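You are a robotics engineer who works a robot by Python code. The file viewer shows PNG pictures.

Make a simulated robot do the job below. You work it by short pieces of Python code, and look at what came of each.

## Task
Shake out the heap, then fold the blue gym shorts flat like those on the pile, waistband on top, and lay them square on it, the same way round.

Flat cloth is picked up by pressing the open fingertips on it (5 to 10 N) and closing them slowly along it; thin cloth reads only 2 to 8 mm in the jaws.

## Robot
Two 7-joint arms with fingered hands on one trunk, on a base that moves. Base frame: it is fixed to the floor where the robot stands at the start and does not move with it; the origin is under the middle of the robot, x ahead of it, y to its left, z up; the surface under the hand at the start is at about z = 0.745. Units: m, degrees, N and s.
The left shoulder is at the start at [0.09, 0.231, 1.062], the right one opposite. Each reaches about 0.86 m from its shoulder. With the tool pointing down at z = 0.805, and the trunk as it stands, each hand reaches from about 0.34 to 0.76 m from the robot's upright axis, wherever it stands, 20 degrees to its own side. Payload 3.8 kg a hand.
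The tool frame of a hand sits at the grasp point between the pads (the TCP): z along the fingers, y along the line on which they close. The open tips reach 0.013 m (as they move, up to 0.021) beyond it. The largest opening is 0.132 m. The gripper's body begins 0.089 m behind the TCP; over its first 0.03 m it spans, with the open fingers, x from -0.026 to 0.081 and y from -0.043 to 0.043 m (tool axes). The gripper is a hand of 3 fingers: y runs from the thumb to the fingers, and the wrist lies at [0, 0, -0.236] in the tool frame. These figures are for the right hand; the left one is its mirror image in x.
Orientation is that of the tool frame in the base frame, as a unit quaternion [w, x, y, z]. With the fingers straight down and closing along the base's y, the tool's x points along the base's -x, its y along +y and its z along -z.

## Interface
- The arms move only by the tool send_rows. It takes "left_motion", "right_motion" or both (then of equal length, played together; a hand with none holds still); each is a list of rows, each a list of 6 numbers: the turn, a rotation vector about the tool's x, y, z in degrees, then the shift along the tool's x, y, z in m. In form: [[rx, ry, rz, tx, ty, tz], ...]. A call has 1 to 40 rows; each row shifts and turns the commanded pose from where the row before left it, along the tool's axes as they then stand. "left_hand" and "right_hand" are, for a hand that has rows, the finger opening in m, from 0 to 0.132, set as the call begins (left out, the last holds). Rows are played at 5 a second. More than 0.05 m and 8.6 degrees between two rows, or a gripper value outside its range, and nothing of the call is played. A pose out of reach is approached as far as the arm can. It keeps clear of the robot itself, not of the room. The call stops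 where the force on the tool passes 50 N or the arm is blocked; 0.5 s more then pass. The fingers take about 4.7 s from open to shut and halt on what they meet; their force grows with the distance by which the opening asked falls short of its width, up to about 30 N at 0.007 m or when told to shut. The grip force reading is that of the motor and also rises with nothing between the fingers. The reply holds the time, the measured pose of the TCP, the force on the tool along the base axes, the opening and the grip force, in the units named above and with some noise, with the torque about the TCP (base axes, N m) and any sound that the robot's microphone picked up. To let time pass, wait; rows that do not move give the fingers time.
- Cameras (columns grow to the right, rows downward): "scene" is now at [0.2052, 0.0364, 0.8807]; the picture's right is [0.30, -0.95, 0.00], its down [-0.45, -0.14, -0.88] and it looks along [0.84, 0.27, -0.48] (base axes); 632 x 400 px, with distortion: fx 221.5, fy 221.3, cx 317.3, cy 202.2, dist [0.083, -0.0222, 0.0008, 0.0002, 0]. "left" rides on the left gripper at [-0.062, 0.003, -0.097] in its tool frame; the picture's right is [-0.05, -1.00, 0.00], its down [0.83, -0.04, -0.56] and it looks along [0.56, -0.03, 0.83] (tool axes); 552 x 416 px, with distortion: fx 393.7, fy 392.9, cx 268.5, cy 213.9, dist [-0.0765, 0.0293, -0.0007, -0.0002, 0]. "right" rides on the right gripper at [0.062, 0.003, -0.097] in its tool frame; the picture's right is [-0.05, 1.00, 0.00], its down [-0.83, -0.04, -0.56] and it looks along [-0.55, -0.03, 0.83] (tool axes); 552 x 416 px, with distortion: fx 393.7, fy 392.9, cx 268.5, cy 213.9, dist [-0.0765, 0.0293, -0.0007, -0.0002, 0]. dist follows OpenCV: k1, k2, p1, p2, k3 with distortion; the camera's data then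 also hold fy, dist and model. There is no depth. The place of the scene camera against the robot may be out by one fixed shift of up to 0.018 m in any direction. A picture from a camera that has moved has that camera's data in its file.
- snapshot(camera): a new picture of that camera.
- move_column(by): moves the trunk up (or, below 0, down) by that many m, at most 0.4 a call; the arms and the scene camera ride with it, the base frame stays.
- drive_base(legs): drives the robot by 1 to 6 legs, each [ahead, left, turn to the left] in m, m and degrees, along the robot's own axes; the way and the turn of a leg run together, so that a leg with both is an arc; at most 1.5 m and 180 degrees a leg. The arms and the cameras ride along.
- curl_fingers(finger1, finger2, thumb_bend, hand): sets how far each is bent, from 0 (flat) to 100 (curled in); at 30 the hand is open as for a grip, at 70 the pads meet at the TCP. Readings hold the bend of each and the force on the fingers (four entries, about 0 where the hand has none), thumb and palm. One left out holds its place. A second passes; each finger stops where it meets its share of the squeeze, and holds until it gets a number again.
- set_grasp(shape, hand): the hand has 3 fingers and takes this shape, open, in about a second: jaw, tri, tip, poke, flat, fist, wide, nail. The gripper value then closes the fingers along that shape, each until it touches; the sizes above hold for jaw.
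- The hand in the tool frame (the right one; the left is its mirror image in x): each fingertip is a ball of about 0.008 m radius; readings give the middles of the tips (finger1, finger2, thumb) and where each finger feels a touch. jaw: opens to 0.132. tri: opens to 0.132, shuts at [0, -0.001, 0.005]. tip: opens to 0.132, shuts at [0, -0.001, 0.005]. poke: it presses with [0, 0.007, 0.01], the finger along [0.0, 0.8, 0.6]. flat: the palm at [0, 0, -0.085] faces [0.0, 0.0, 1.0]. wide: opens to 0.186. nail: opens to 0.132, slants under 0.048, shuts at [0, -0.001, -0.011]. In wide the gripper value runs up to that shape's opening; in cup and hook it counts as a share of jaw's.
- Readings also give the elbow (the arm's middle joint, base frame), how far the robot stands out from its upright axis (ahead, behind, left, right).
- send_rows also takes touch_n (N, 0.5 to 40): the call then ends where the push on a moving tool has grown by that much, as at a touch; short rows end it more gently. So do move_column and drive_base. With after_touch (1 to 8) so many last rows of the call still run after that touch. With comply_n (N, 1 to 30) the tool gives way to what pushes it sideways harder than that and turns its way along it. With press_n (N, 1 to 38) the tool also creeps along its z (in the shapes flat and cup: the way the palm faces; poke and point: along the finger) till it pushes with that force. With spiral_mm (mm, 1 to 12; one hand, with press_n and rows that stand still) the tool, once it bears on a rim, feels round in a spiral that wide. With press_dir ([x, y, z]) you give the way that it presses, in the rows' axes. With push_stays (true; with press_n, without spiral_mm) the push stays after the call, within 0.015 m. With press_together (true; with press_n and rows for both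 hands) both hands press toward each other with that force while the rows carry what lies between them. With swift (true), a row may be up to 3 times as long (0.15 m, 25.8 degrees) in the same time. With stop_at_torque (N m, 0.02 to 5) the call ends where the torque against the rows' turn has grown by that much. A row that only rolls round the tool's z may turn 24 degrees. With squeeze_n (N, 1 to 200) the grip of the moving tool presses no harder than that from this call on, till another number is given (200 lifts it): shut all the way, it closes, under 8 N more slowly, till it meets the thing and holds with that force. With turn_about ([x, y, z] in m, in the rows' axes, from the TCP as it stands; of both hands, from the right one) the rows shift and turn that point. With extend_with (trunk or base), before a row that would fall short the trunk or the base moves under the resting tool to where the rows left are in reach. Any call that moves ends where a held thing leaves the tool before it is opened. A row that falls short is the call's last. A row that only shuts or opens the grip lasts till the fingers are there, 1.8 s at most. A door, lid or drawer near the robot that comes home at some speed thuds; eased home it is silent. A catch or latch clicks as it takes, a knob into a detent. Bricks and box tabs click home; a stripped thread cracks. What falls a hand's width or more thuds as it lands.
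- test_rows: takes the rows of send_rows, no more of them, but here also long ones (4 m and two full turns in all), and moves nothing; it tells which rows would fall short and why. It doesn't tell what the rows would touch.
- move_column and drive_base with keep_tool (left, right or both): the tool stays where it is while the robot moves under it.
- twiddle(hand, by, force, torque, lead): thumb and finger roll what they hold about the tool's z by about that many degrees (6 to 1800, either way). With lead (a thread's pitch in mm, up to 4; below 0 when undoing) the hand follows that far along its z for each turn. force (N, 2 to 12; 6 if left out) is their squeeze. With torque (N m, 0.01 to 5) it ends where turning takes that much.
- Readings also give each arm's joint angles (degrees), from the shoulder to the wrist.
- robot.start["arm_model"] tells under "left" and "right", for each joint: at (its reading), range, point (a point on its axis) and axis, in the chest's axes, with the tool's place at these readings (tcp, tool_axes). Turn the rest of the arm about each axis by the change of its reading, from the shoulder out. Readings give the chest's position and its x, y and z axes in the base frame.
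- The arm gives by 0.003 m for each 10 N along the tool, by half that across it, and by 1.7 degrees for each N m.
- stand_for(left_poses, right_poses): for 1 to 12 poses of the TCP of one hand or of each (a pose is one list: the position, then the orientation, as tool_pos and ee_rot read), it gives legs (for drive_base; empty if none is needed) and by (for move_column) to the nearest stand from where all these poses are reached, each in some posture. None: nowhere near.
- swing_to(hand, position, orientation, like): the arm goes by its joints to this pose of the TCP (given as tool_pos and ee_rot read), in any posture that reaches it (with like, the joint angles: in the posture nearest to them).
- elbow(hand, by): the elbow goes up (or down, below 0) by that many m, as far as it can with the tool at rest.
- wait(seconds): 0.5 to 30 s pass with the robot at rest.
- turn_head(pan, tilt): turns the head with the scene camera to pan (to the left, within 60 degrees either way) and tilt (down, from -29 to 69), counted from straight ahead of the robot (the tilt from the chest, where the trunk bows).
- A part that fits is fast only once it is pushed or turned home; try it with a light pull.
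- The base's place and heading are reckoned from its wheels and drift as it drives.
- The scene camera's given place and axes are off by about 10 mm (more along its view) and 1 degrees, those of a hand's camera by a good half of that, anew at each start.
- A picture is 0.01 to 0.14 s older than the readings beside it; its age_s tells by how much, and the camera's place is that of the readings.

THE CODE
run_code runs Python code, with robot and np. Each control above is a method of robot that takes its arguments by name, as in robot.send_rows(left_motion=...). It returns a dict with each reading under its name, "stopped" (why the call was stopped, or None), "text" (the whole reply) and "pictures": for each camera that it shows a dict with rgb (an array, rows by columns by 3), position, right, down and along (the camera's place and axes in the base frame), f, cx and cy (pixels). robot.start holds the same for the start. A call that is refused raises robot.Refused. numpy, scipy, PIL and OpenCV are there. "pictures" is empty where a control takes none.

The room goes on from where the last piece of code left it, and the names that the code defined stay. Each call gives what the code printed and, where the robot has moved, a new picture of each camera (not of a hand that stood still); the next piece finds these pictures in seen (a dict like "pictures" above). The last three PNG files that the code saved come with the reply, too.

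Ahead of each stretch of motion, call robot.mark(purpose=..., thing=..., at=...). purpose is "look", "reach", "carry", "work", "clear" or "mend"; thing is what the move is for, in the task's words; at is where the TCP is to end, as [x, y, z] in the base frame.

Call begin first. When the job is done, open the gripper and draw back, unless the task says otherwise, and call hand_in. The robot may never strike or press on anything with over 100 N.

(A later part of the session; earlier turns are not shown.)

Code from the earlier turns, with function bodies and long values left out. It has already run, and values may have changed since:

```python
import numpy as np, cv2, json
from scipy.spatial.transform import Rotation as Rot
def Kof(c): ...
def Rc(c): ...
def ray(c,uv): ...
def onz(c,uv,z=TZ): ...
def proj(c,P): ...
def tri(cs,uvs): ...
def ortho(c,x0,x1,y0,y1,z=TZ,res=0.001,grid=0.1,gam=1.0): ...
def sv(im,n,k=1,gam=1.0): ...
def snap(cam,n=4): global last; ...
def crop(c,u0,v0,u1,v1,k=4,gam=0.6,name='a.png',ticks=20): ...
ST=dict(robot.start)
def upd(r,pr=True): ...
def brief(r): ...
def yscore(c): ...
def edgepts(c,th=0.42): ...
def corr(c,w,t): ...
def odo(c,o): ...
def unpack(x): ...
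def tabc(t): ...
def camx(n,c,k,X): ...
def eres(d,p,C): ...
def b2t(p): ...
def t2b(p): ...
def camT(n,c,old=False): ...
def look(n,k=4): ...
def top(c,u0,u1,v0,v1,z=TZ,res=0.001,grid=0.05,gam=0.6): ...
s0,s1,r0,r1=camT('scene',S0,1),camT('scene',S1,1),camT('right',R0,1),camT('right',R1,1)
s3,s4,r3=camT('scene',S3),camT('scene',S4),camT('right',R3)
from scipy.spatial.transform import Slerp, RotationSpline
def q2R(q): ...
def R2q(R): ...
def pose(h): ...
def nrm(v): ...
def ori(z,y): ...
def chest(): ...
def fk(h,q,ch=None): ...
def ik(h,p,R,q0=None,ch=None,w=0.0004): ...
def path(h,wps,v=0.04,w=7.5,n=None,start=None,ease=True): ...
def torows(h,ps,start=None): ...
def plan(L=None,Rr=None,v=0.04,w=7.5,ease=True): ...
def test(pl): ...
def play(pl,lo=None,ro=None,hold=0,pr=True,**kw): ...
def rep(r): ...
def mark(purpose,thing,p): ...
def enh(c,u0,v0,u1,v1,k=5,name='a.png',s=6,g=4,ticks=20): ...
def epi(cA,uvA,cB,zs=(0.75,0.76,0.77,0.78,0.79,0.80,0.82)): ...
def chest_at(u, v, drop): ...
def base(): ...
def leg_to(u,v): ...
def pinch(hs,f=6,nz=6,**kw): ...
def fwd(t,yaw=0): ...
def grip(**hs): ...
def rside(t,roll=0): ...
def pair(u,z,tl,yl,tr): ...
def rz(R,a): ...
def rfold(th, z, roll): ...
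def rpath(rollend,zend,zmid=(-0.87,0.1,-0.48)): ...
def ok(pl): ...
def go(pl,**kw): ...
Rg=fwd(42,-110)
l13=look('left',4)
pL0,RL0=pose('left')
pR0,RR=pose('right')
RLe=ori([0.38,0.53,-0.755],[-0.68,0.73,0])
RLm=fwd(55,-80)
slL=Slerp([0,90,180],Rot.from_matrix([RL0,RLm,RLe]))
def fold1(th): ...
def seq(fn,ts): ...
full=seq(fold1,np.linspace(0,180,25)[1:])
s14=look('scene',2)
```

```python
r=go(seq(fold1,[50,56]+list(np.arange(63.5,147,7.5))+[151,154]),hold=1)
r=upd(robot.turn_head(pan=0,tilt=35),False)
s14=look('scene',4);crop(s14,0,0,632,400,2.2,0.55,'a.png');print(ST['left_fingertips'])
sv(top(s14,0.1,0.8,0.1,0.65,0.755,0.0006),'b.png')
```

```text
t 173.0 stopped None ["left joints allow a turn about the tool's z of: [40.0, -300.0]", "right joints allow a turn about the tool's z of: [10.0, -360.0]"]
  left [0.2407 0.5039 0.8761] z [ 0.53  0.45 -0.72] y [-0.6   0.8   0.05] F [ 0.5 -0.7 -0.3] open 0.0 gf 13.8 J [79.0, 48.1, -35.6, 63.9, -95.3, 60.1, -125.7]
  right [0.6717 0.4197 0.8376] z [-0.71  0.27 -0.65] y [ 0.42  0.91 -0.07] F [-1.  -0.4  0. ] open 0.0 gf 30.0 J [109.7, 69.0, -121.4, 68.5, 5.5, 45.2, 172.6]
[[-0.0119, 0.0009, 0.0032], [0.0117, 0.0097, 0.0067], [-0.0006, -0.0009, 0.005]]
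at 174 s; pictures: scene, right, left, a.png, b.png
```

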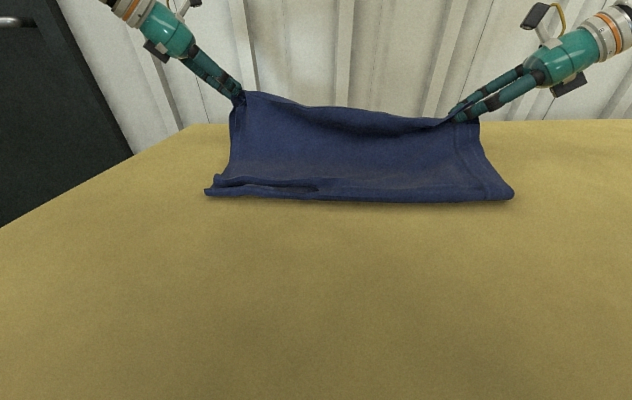

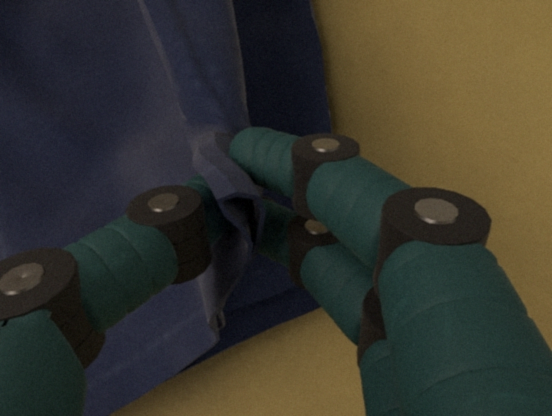

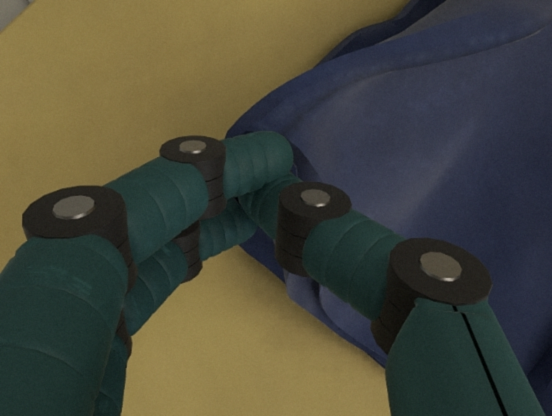

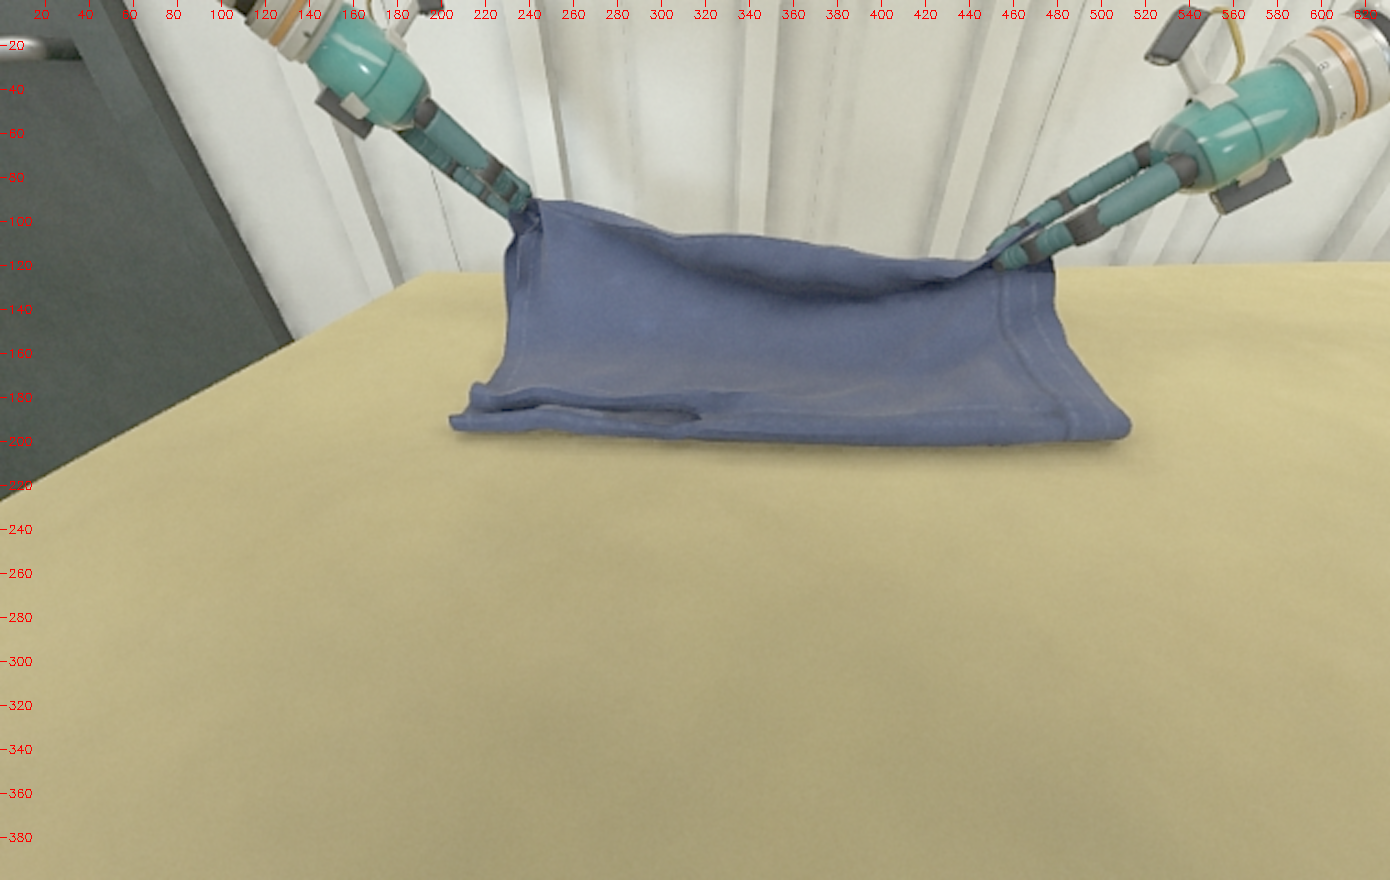

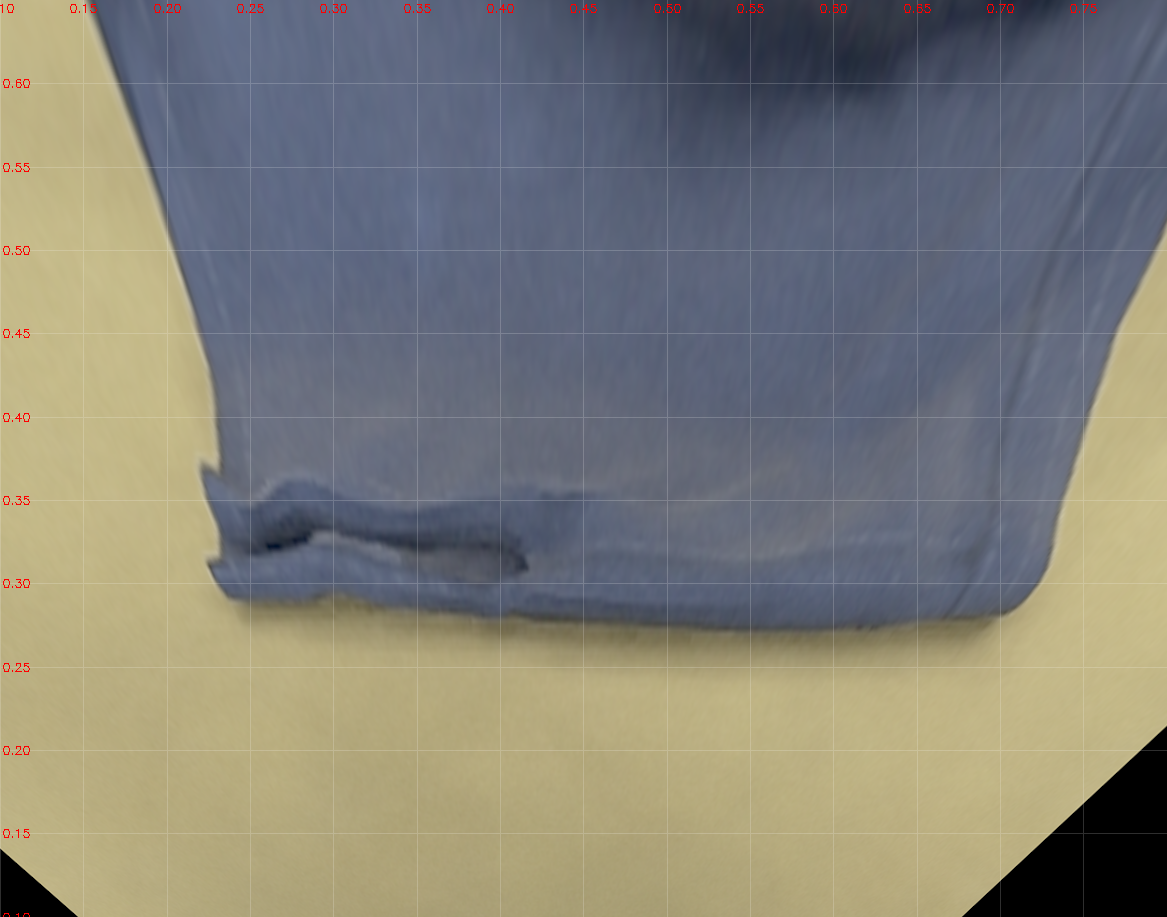

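```python
pl=seq(fold1,[157,162,168,173,177,180])
if not ok(pl):
    Rn=pose('right')[1];pl['right']=[(p,Rn) for p,R in pl['right']]
r=go(pl,hold=1)
s14=look('scene',4);crop(s14,180,60,540,230,4,0.55,'a.png')
l14=look('left',4);r14=look('right',4);sv(np.hstack([l14['rgb'],r14['rgb']]),'b.png',1.4,0.5)
```

```text
t 176.1 stopped None ["left joints allow a turn about the tool's z of: [60.0, -310.0]", "right joints allow a turn about the tool's z of: [0.0, -360.0]"]
  left [0.2434 0.5303 0.7897] z [ 0.39  0.53 -0.76] y [-0.73  0.67  0.1 ] F [ 0.1 -0.1  0.1] open 0.0 gf 13.7 J [78.0, 40.7, -41.9, 55.5, -107.6, 49.8, -116.0]
  right [0.6719 0.4364 0.7835] z [-0.63  0.33 -0.71] y [ 0.63  0.75 -0.21] F [-0.4 -0.2  0.4] open 0.0 gf 30.1 J [113.9, 57.5, -142.5, 65.0, 32.0, 40.2, 172.8]
at 177 s; pictures: scene, right, left, a.png, b.png
```

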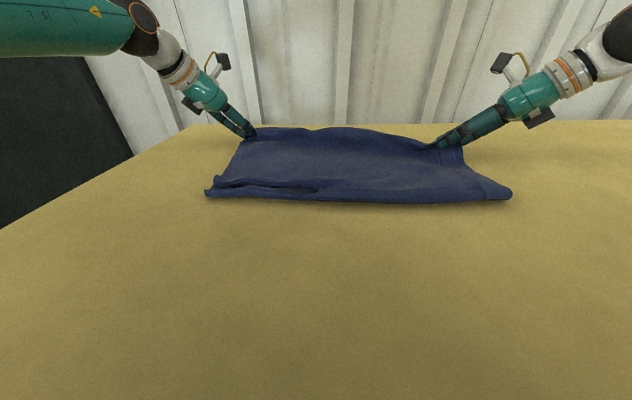

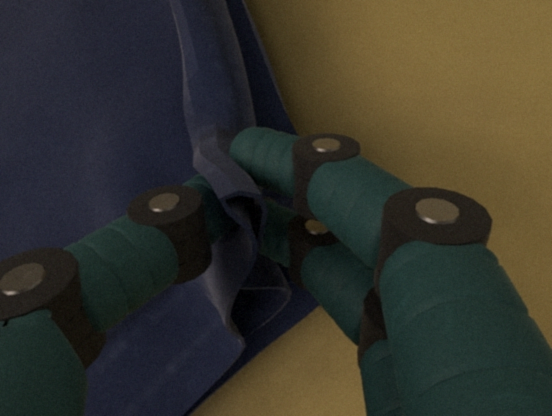

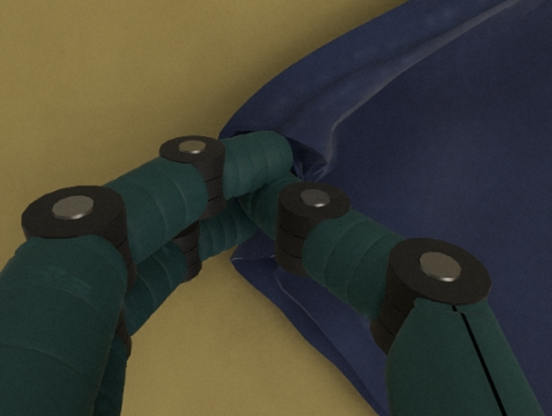

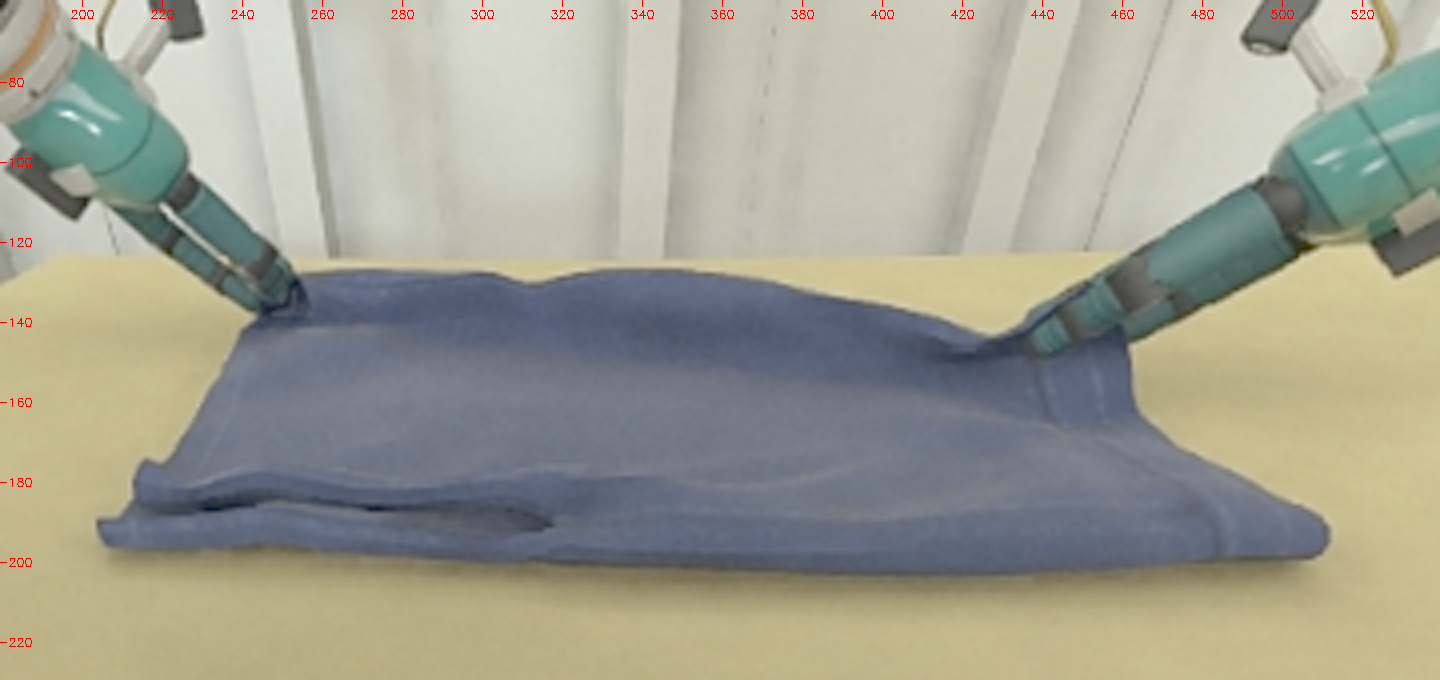

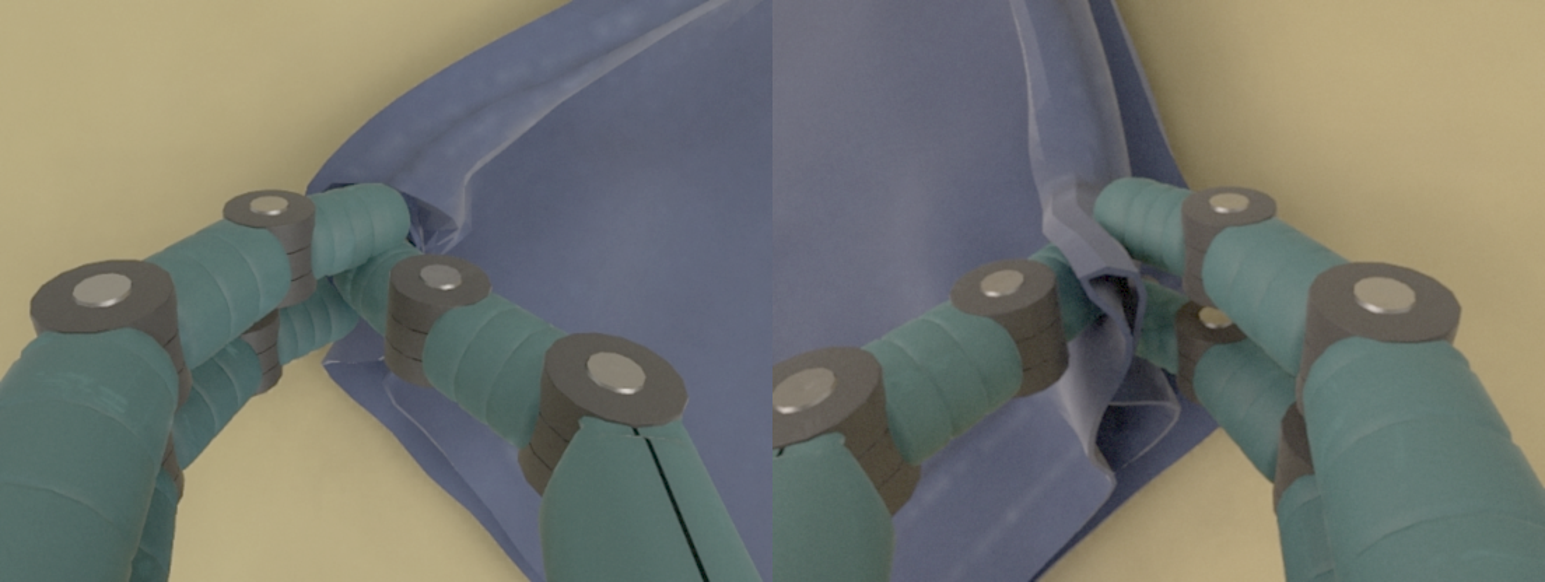

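```python
pL,RL=pose('left');pR,RR=pose('right')
mark('clear','the blue gym shorts, folded leg on leg',pL+[-0.002,0.0,-0.008])
r=go({'left':[(pL+[-0.002,0,-0.008],RL)],'right':[(pR+[0.001,0.001,-0.005],RR)]},pr=False)
r=grip(left=0.035,right=0.035)
s14=look('scene',4);crop(s14,180,60,540,230,4,0.55,'a.png')
l14=look('left',4);r14=look('right',4);sv(np.hstack([l14['rgb'],r14['rgb']]),'b.png',1.4,0.5)
```

```text
t 178.3 stopped None ['left_mean force: [0.04, -0.11, 0.36]', 'right_mean force: [-0.41, -0.31, 0.4]', "left joints allow a turn about the tool's z of: [50.0, -310.0]", "right joints allow a turn about the tool's z of: [0.0, -360.0]"]
  left [0.2417 0.5306 0.7824] z [ 0.39  0.53 -0.76] y [-0.73  0.67  0.1 ] F [-0.3 -0.1  0.2] open 0.0354 gf 0.0 J [77.7, 40.3, -41.9, 54.4, -107.2, 49.1, -117.2]
  right [0.6724 0.437  0.7787] z [-0.63  0.33 -0.71] y [ 0.63  0.75 -0.21] F [-0.4 -0.5  0.3] open 0.0358 gf 0.0 J [113.0, 57.2, -142.1, 64.2, 32.1, 40.3, 172.6]
at 178 s; pictures: scene, right, left, a.png, b.png
```

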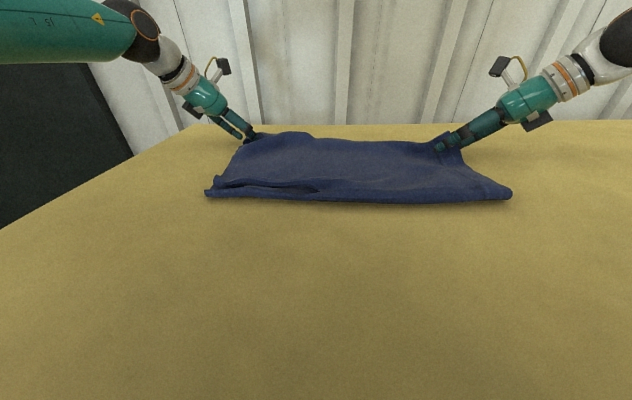

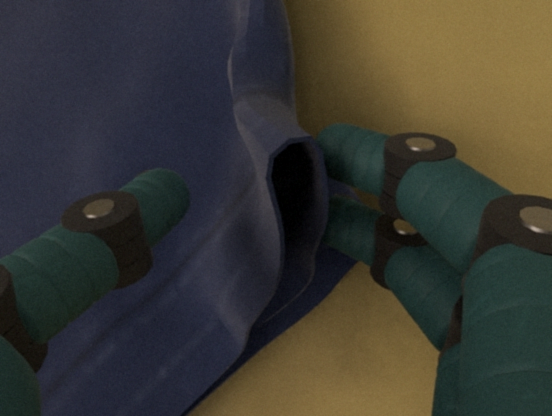

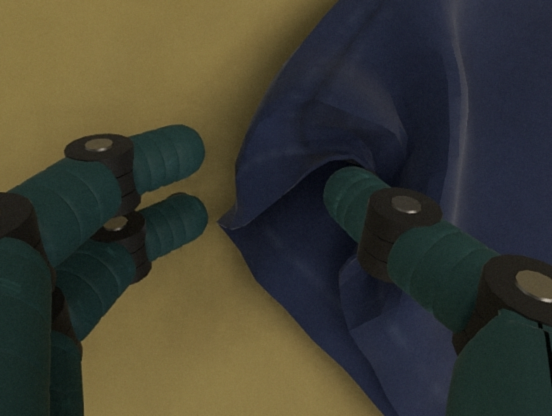

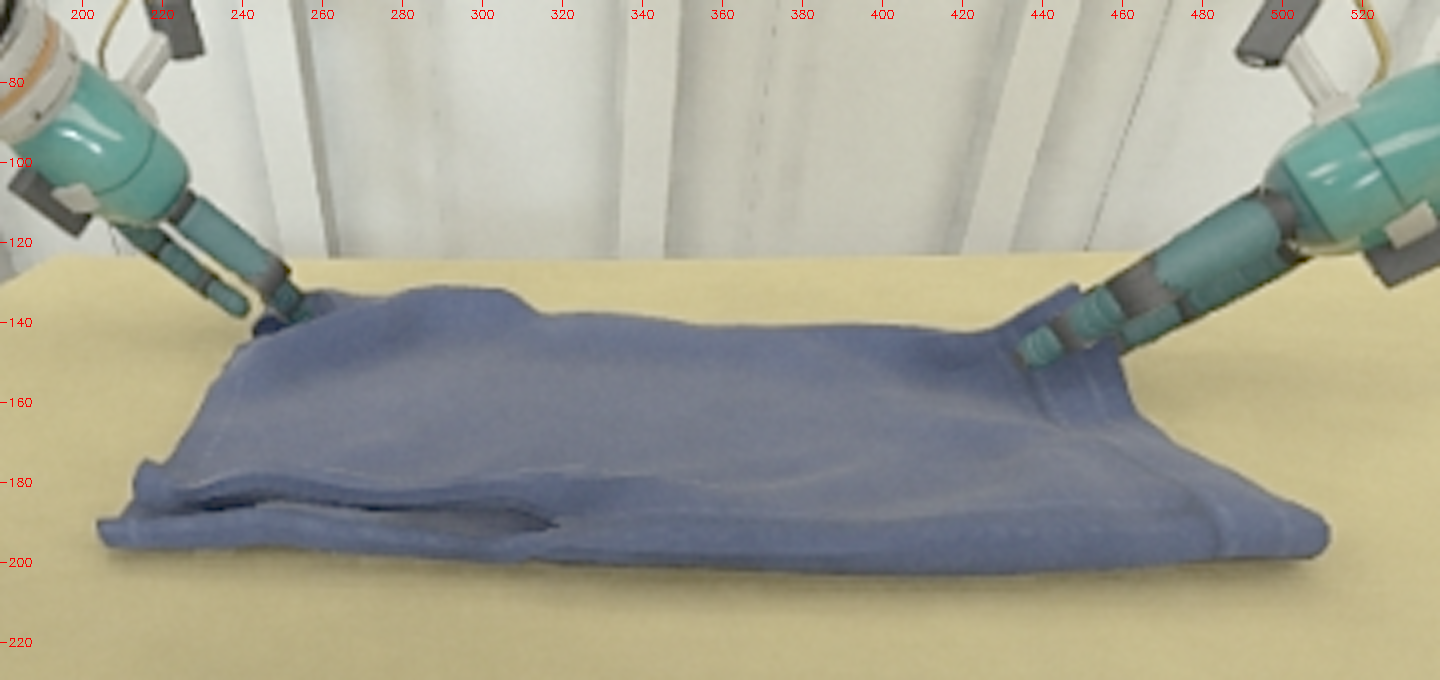

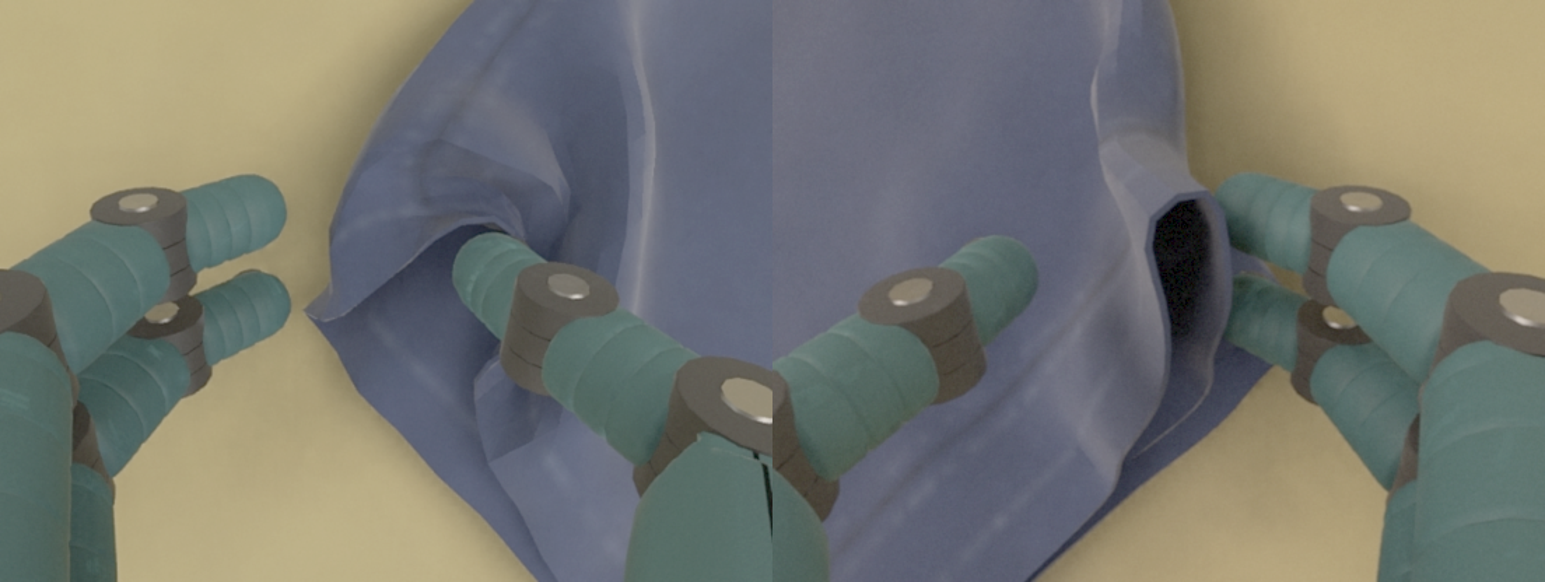

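```python
pL,RL=pose('left');pR,RR=pose('right')
pl=plan(L=[(pL-0.05*RL[:,2],RL),([0.30,0.44,0.95],fwd(38,-35)),([0.44,0.42,1.06],fwd(34,-15))],
        Rr=[(pR-0.045*RR[:,2]+0.012*RR[:,1],RR),([0.76,0.40,0.90],rfold(0,(-0.62,0.25,-0.74),100)),([0.77,0.38,0.98],rfold(0,(-0.6,0.15,-0.78),80))],v=0.035)
mark('clear','the blue gym shorts, folded leg on leg',[0.44,0.42,1.06])
r=go({k:v[:4] for k,v in pl.items()},pr=False)
r=go({k:v[4:] for k,v in pl.items()},lo=0.11,ro=0.06,hold=1)
s15=look('scene',6);crop(s15,180,100,540,230,4,0.55,'a.png')
l15=look('left',8);r15=look('right',6);sv(top(l15,0.15,0.78,0.2,0.64,0.765,0.0005),'b.png')
```

```text
t 182.2 stopped None ["left joints allow a turn about the tool's z of: [130.0, -240.0]", "right joints allow a turn about the tool's z of: [20.0, -350.0]"]
  left [0.44   0.4209 1.0612] z [ 0.15  0.54 -0.83] y [-0.97  0.26 -0.01] F [-0.1  0.   0.3] open 0.1072 gf 0.0 J [109.2, 31.4, -47.0, 79.9, -122.5, 94.1, -42.4]
  right [0.77   0.3801 0.9801] z [-0.61  0.15 -0.78] y [-0.05  0.97  0.23] F [-0.1 -0.6  0.3] open 0.0594 gf 0.0 J [131.6, 79.6, -130.6, 64.9, -14.0, 68.9, 158.3]
at 182 s; pictures: scene, right, left, a.png, b.png
```

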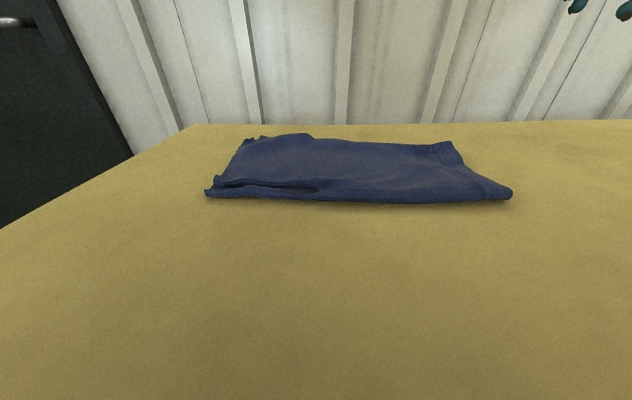

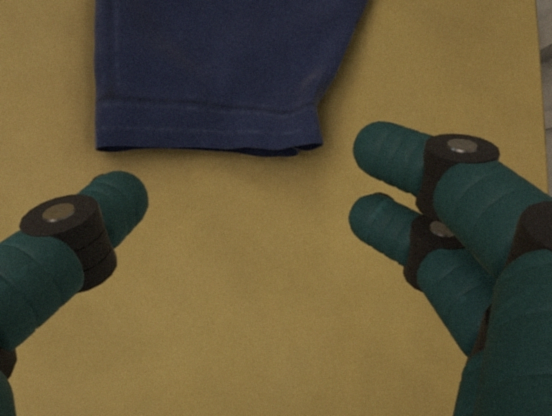

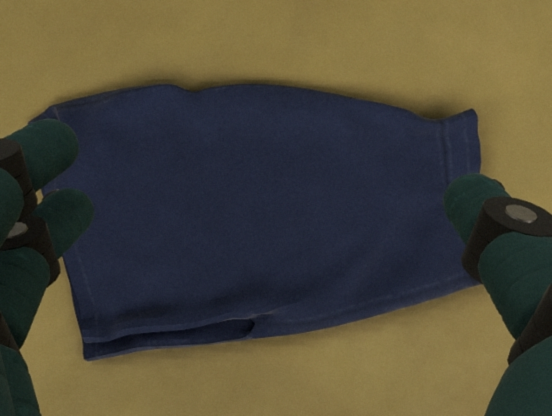

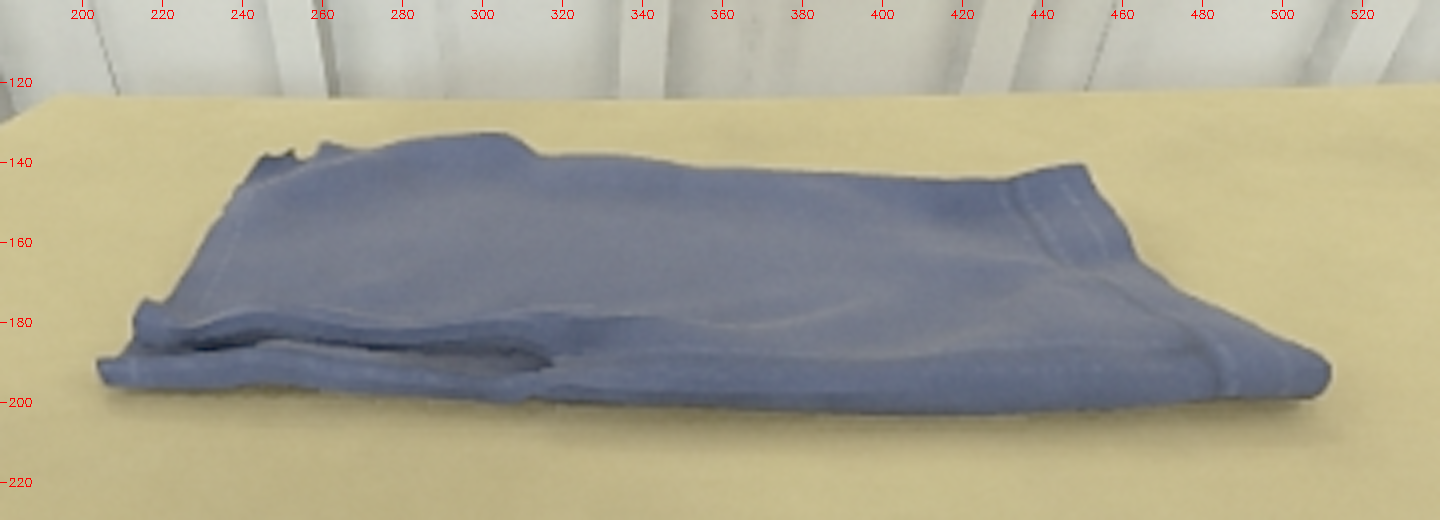

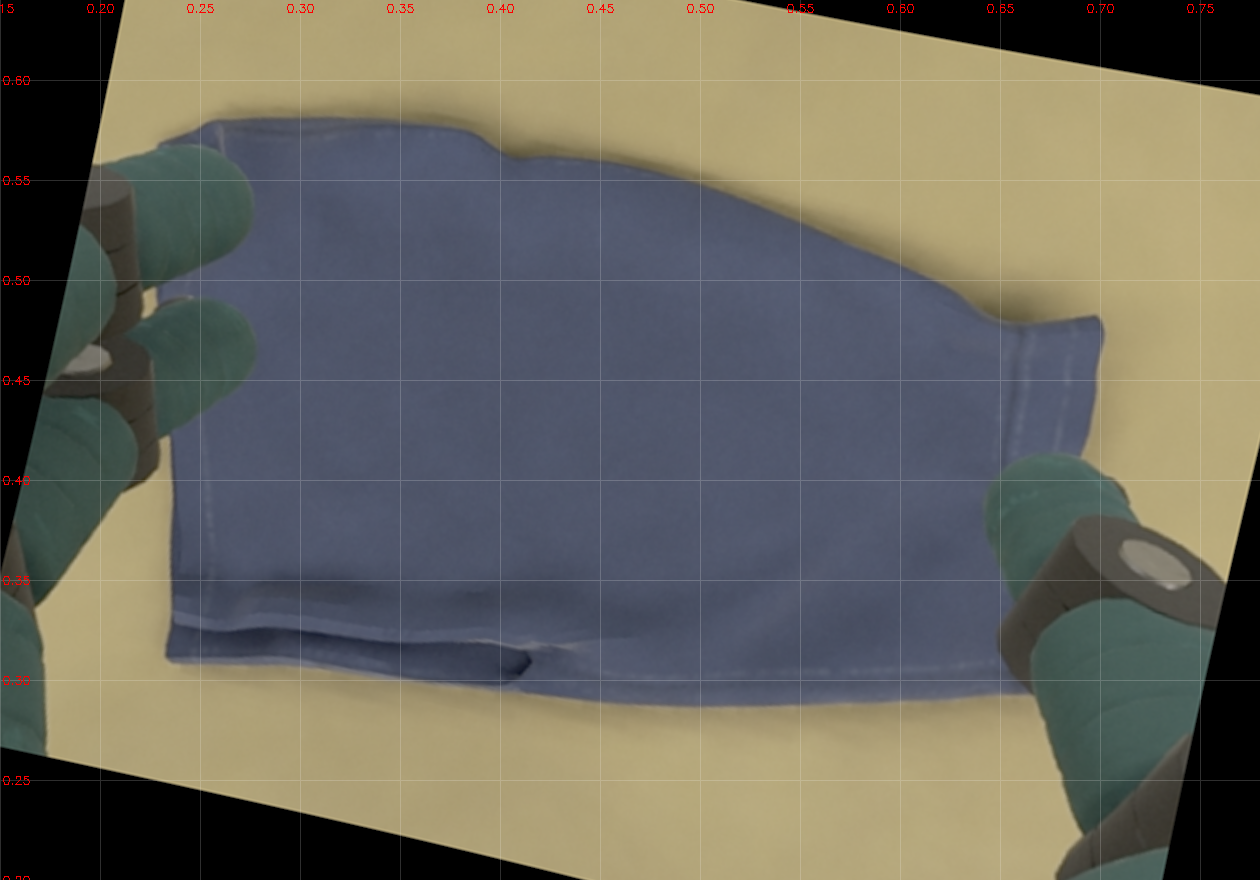

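```python
mark('reach','waistband of the blue gym shorts',[0.72,0.45,1.06])
r=upd(robot.drive_base(legs=[leg_to(0.70,-0.197)]),False);rep(r);print(base(),chest()[0])
pl=plan(Rr=[([1.05,0.36,1.04],rfold(0,(0.03,0.12,-0.99),88))],v=0.04)
mark('look','the pile',[1.05,0.36,1.04])
r=go(pl,ro=0.12,hold=3)
r16=look('right',12);l16=look('left',8)
sv(top(r16,1.15,1.6,0.15,0.6,0.79,0.0005),'a.png');sv(crop(r16,0,0,552,416,2.5,0.5,None)[::-1,::-1],'b.png')
```

```text
t 185.6 stopped None []
  left [0.7325 0.4481 1.0612] z [ 0.15  0.54 -0.83] y [-0.96  0.27 -0.01] F [-0.  -0.1 -0.1] open 0.1072 gf 0.0 J [109.2, 31.4, -46.9, 80.0, -122.5, 94.1, -42.5]
  right [1.063  0.4057 0.9799] z [-0.61  0.16 -0.78] y [-0.04  0.97  0.23] F [-0.1 -0.4  0.1] open 0.0594 gf 0.1 J [131.6, 79.5, -130.7, 64.8, -14.0, 68.9, 158.3]
(array([ 0.7088, -0.1943]), np.float64(90.60999134748064)) [ 0.7105 -0.1651  1.1092]
right hand would fall short: row 4, 5, 6, 7, 8 (row 4: joint 3, 7 at its end (1 is at the shoulder); short by 0.008 m and 4.0 degrees; another posture of the arm reaches the last pose; with extend_with the robot looks for a place from which the rows are in reach)
right fingertips at the last pose, as now bent (base frame): [[1.297, 0.315, 1.039], [1.321, 0.317, 1.04], [1.316, 0.241, 1.032]]
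Traceback (most recent call last):
  File "code60", line 6, in <module>
    r=go(pl,ro=0.12,hold=3)
  File "code52", line 8, in go
    assert ok(pl),'out of reach'
           ~~^^^^
AssertionError: out of reach
at 186 s; pictures: scene, right, left
```

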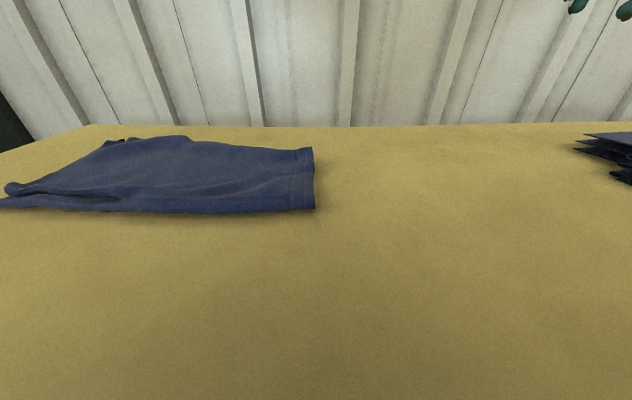

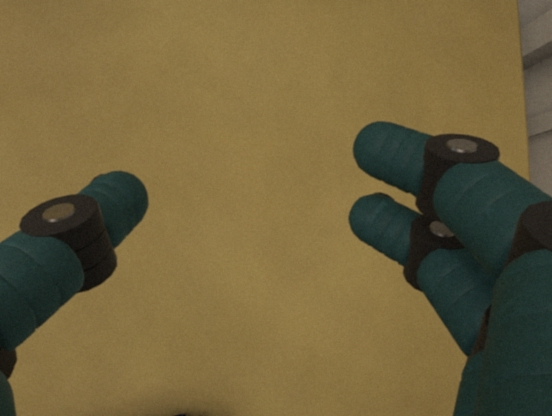

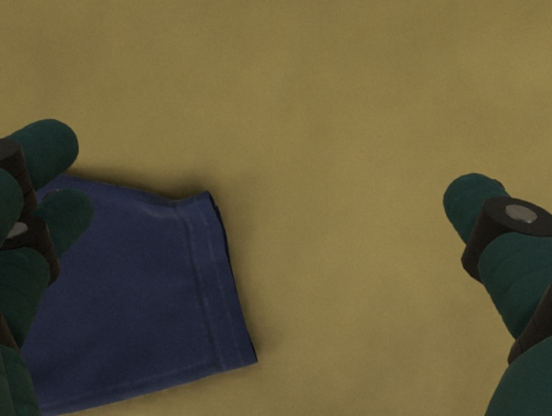

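```python
for p,z,ro in[([1.13,0.22,1.04],(0.12,0.12,-0.98),48),([1.15,0.2,1.04],(0.08,0.12,-0.98),40),([1.2,0.2,1.05],(0.0,0.1,-0.99),30)]:
    pl=plan(Rr=[(p,rfold(0,z,ro))],v=0.04)
    if ok(pl):print(p,z,ro);break
r=go(pl,ro=0.12,hold=3)
r16=look('right',12);l16=look('left',8)
sv(top(r16,1.15,1.6,0.15,0.6,0.79,0.0005),'a.png');sv(crop(r16,0,0,552,416,2.5,0.5,None)[::-1,::-1],'b.png')
```

```text
[1.13, 0.22, 1.04] (0.12, 0.12, -0.98) 48
t 188.2 stopped None ['left_mean force: [-0.21, -0.1, 0.28]', 'right_mean force: [0.1, -0.09, -0.4]', "right joints allow a turn about the tool's z of: [0.0, -340.0]"]
  left [0.7326 0.4479 1.0614] z [ 0.15  0.54 -0.83] y [-0.96  0.27 -0.01] F [-0.1 -0.1  0.3] open 0.1072 gf 0.1 J [109.1, 31.4, -46.9, 80.0, -122.5, 94.1, -42.5]
  right [1.1304 0.2206 1.0405] z [ 0.12  0.12 -0.99] y [-0.68  0.74  0.01] F [ 0.1 -0.  -0.4] open 0.1213 gf 0.1 J [154.6, 109.2, -114.7, 115.7, -79.3, 96.2, 171.2]
at 188 s; pictures: scene, right, a.png, b.png
```

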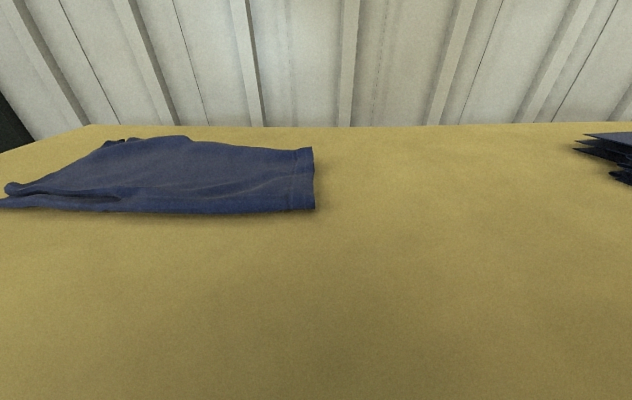

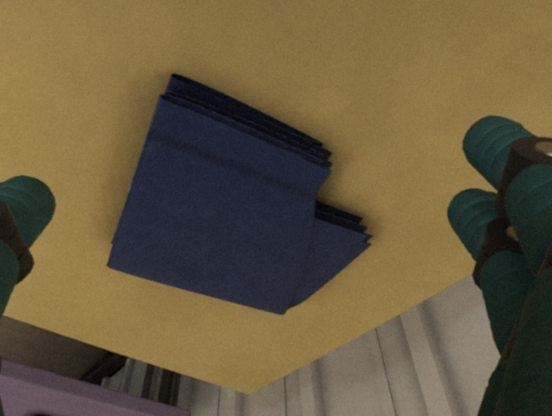

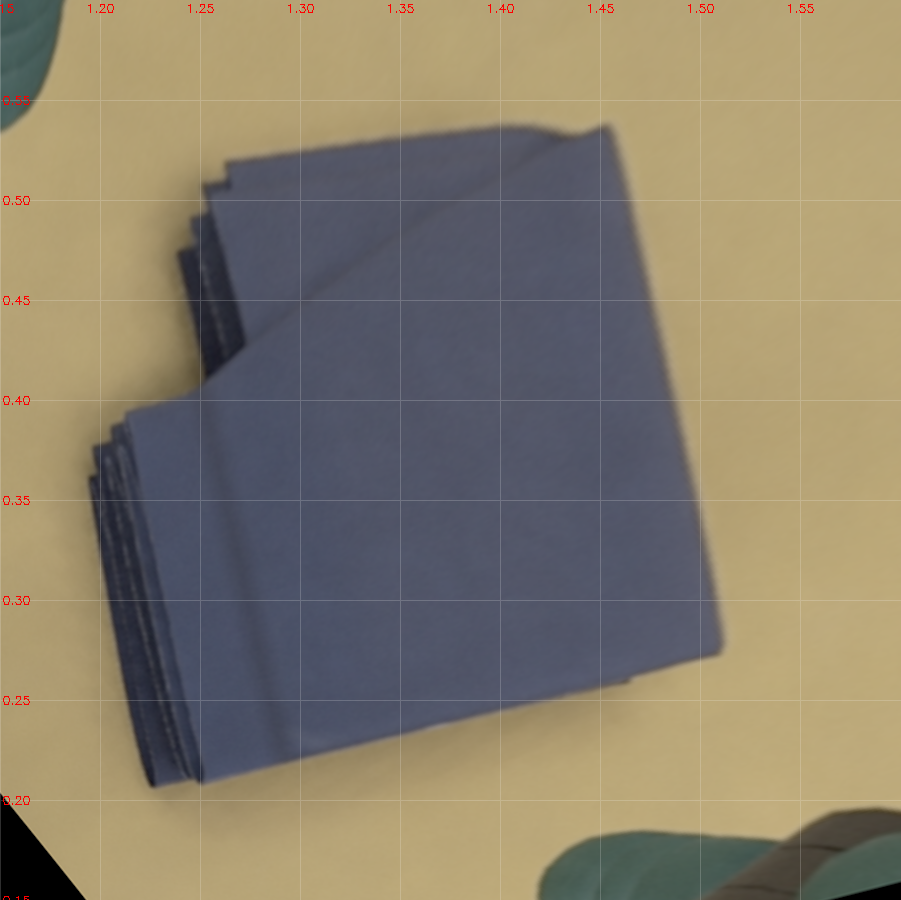

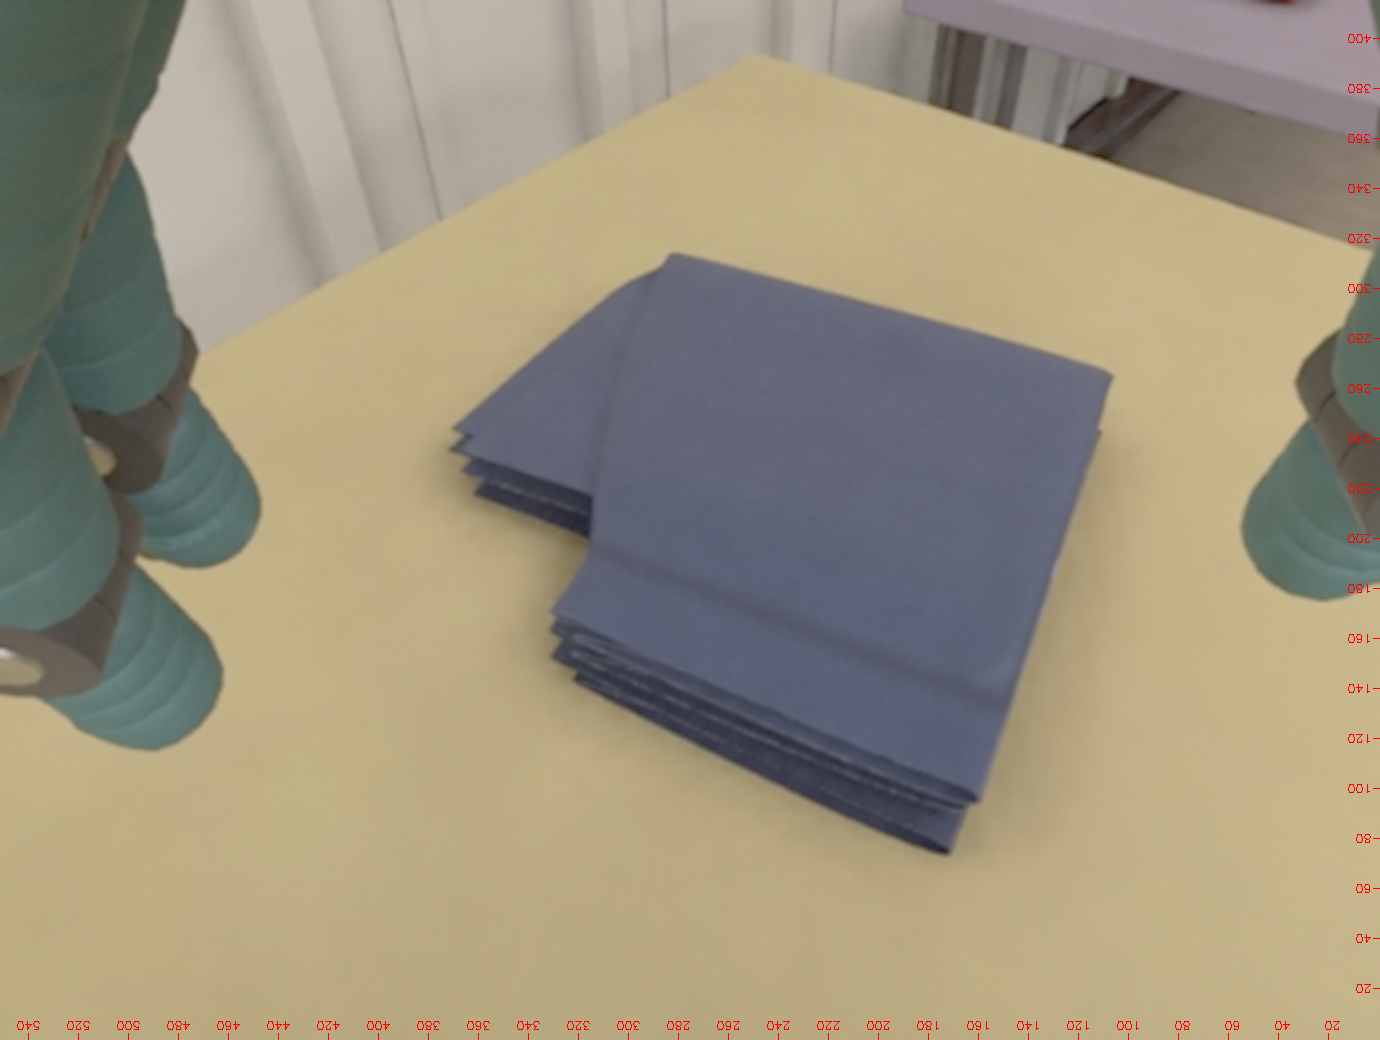

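```python
s16=look('scene',8)
for nm,a,b,c in [('fold near',[107,265],[478,163],[361.5,131.7]),('fold far',[283,314],[407,152],[321,131.8]),('waist near',[159,96],[459,183.5],[368,140.5]),('waist far',[331,171],[401.5,169.5],[334,141]),('hem far',[370,244],[381,161.5],[315,138.5])]:
    print(nm,tri([r16,s4],[a,b]),tri([r16,s4,s1],[a,b,c]))
print('bottom',onz(r16,[[172,74],[322,143],[362,218],[111,242]],0.747))
print('table corner',onz(r16,[[249,394]]))
ax=np.array([np.cos(np.radians(12.5)),np.sin(np.radians(12.5))]);ay=np.array([-ax[1],ax[0]])
for nm,p,z in [('fn',[107,265],.797),('ff',[283,314],.797),('wn',[159,96],.79),('wf',[331,171],.79),('hem',[370,244],.787),('hem2',[315,217],.787)]:
    q=onz(r16,[p],z)[0];print(nm,q,round(q[:2]@ax,3),round(q[:2]@ay,3))
crop(s16,560,115,632,200,10,0.55,'a.png',10)
sv(top(l16,0.55,0.78,0.25,0.53,0.765,0.0003,0.02),'b.png');crop(s16,240,130,340,225,9,0.55,'c.png',10)
print(tri([l16,s16],[[208,191],[311,148]]),tri([l16,s16],[[257,361],[315,203]]))
```

```text
fold near (array([1.4939, 0.2672, 0.8029]), [0.0031, 0.0031]) (array([1.4916, 0.2669, 0.8049]), [0.0029, 0.0036, 0.0018])
fold far (array([1.4361, 0.5217, 0.805 ]), [0.0006, 0.0006]) (array([1.4399, 0.526 , 0.8039]), [0.0026, 0.0009, 0.003])
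waist near (array([1.2482, 0.2063, 0.7973]), [0.0014, 0.0014]) (array([1.2487, 0.2087, 0.7981]), [0.0018, 0.0035, 0.0047])
waist far (array([1.2069, 0.3805, 0.8057]), [0.0029, 0.0029]) (array([1.2143, 0.3916, 0.7975]), [0.0045, 0.0082, 0.007])
hem far (array([1.261 , 0.5155, 0.793 ]), [0.0001, 0.0001]) (array([1.2629, 0.5194, 0.793 ]), [0.0029, 0.002, 0.0045])
bottom [[1.2464 0.2112 0.747 ]
 [1.2102 0.3854 0.747 ]
 [1.2605 0.5131 0.747 ]
 [1.5137 0.2697 0.747 ]]
table corner [[1.8198 0.7554 0.745 ]]
fn [1.4996 0.2715 0.797 ] 1.523 -0.06
ff [1.4453 0.5298 0.797 ] 1.526 0.204
wn [1.2516 0.2083 0.79  ] 1.267 -0.068
wf [1.2129 0.3939 0.79  ] 1.269 0.122
hem [1.2645 0.5216 0.787 ] 1.347 0.236
hem2 [1.2744 0.4309 0.787 ] 1.337 0.145
(array([0.6934, 0.4817, 0.7775]), [0.0004, 0.0004]) (array([0.7026, 0.2943, 0.7582]), [0.0014, 0.0014])
at 188 s; pictures: a.png, b.png, c.png
```

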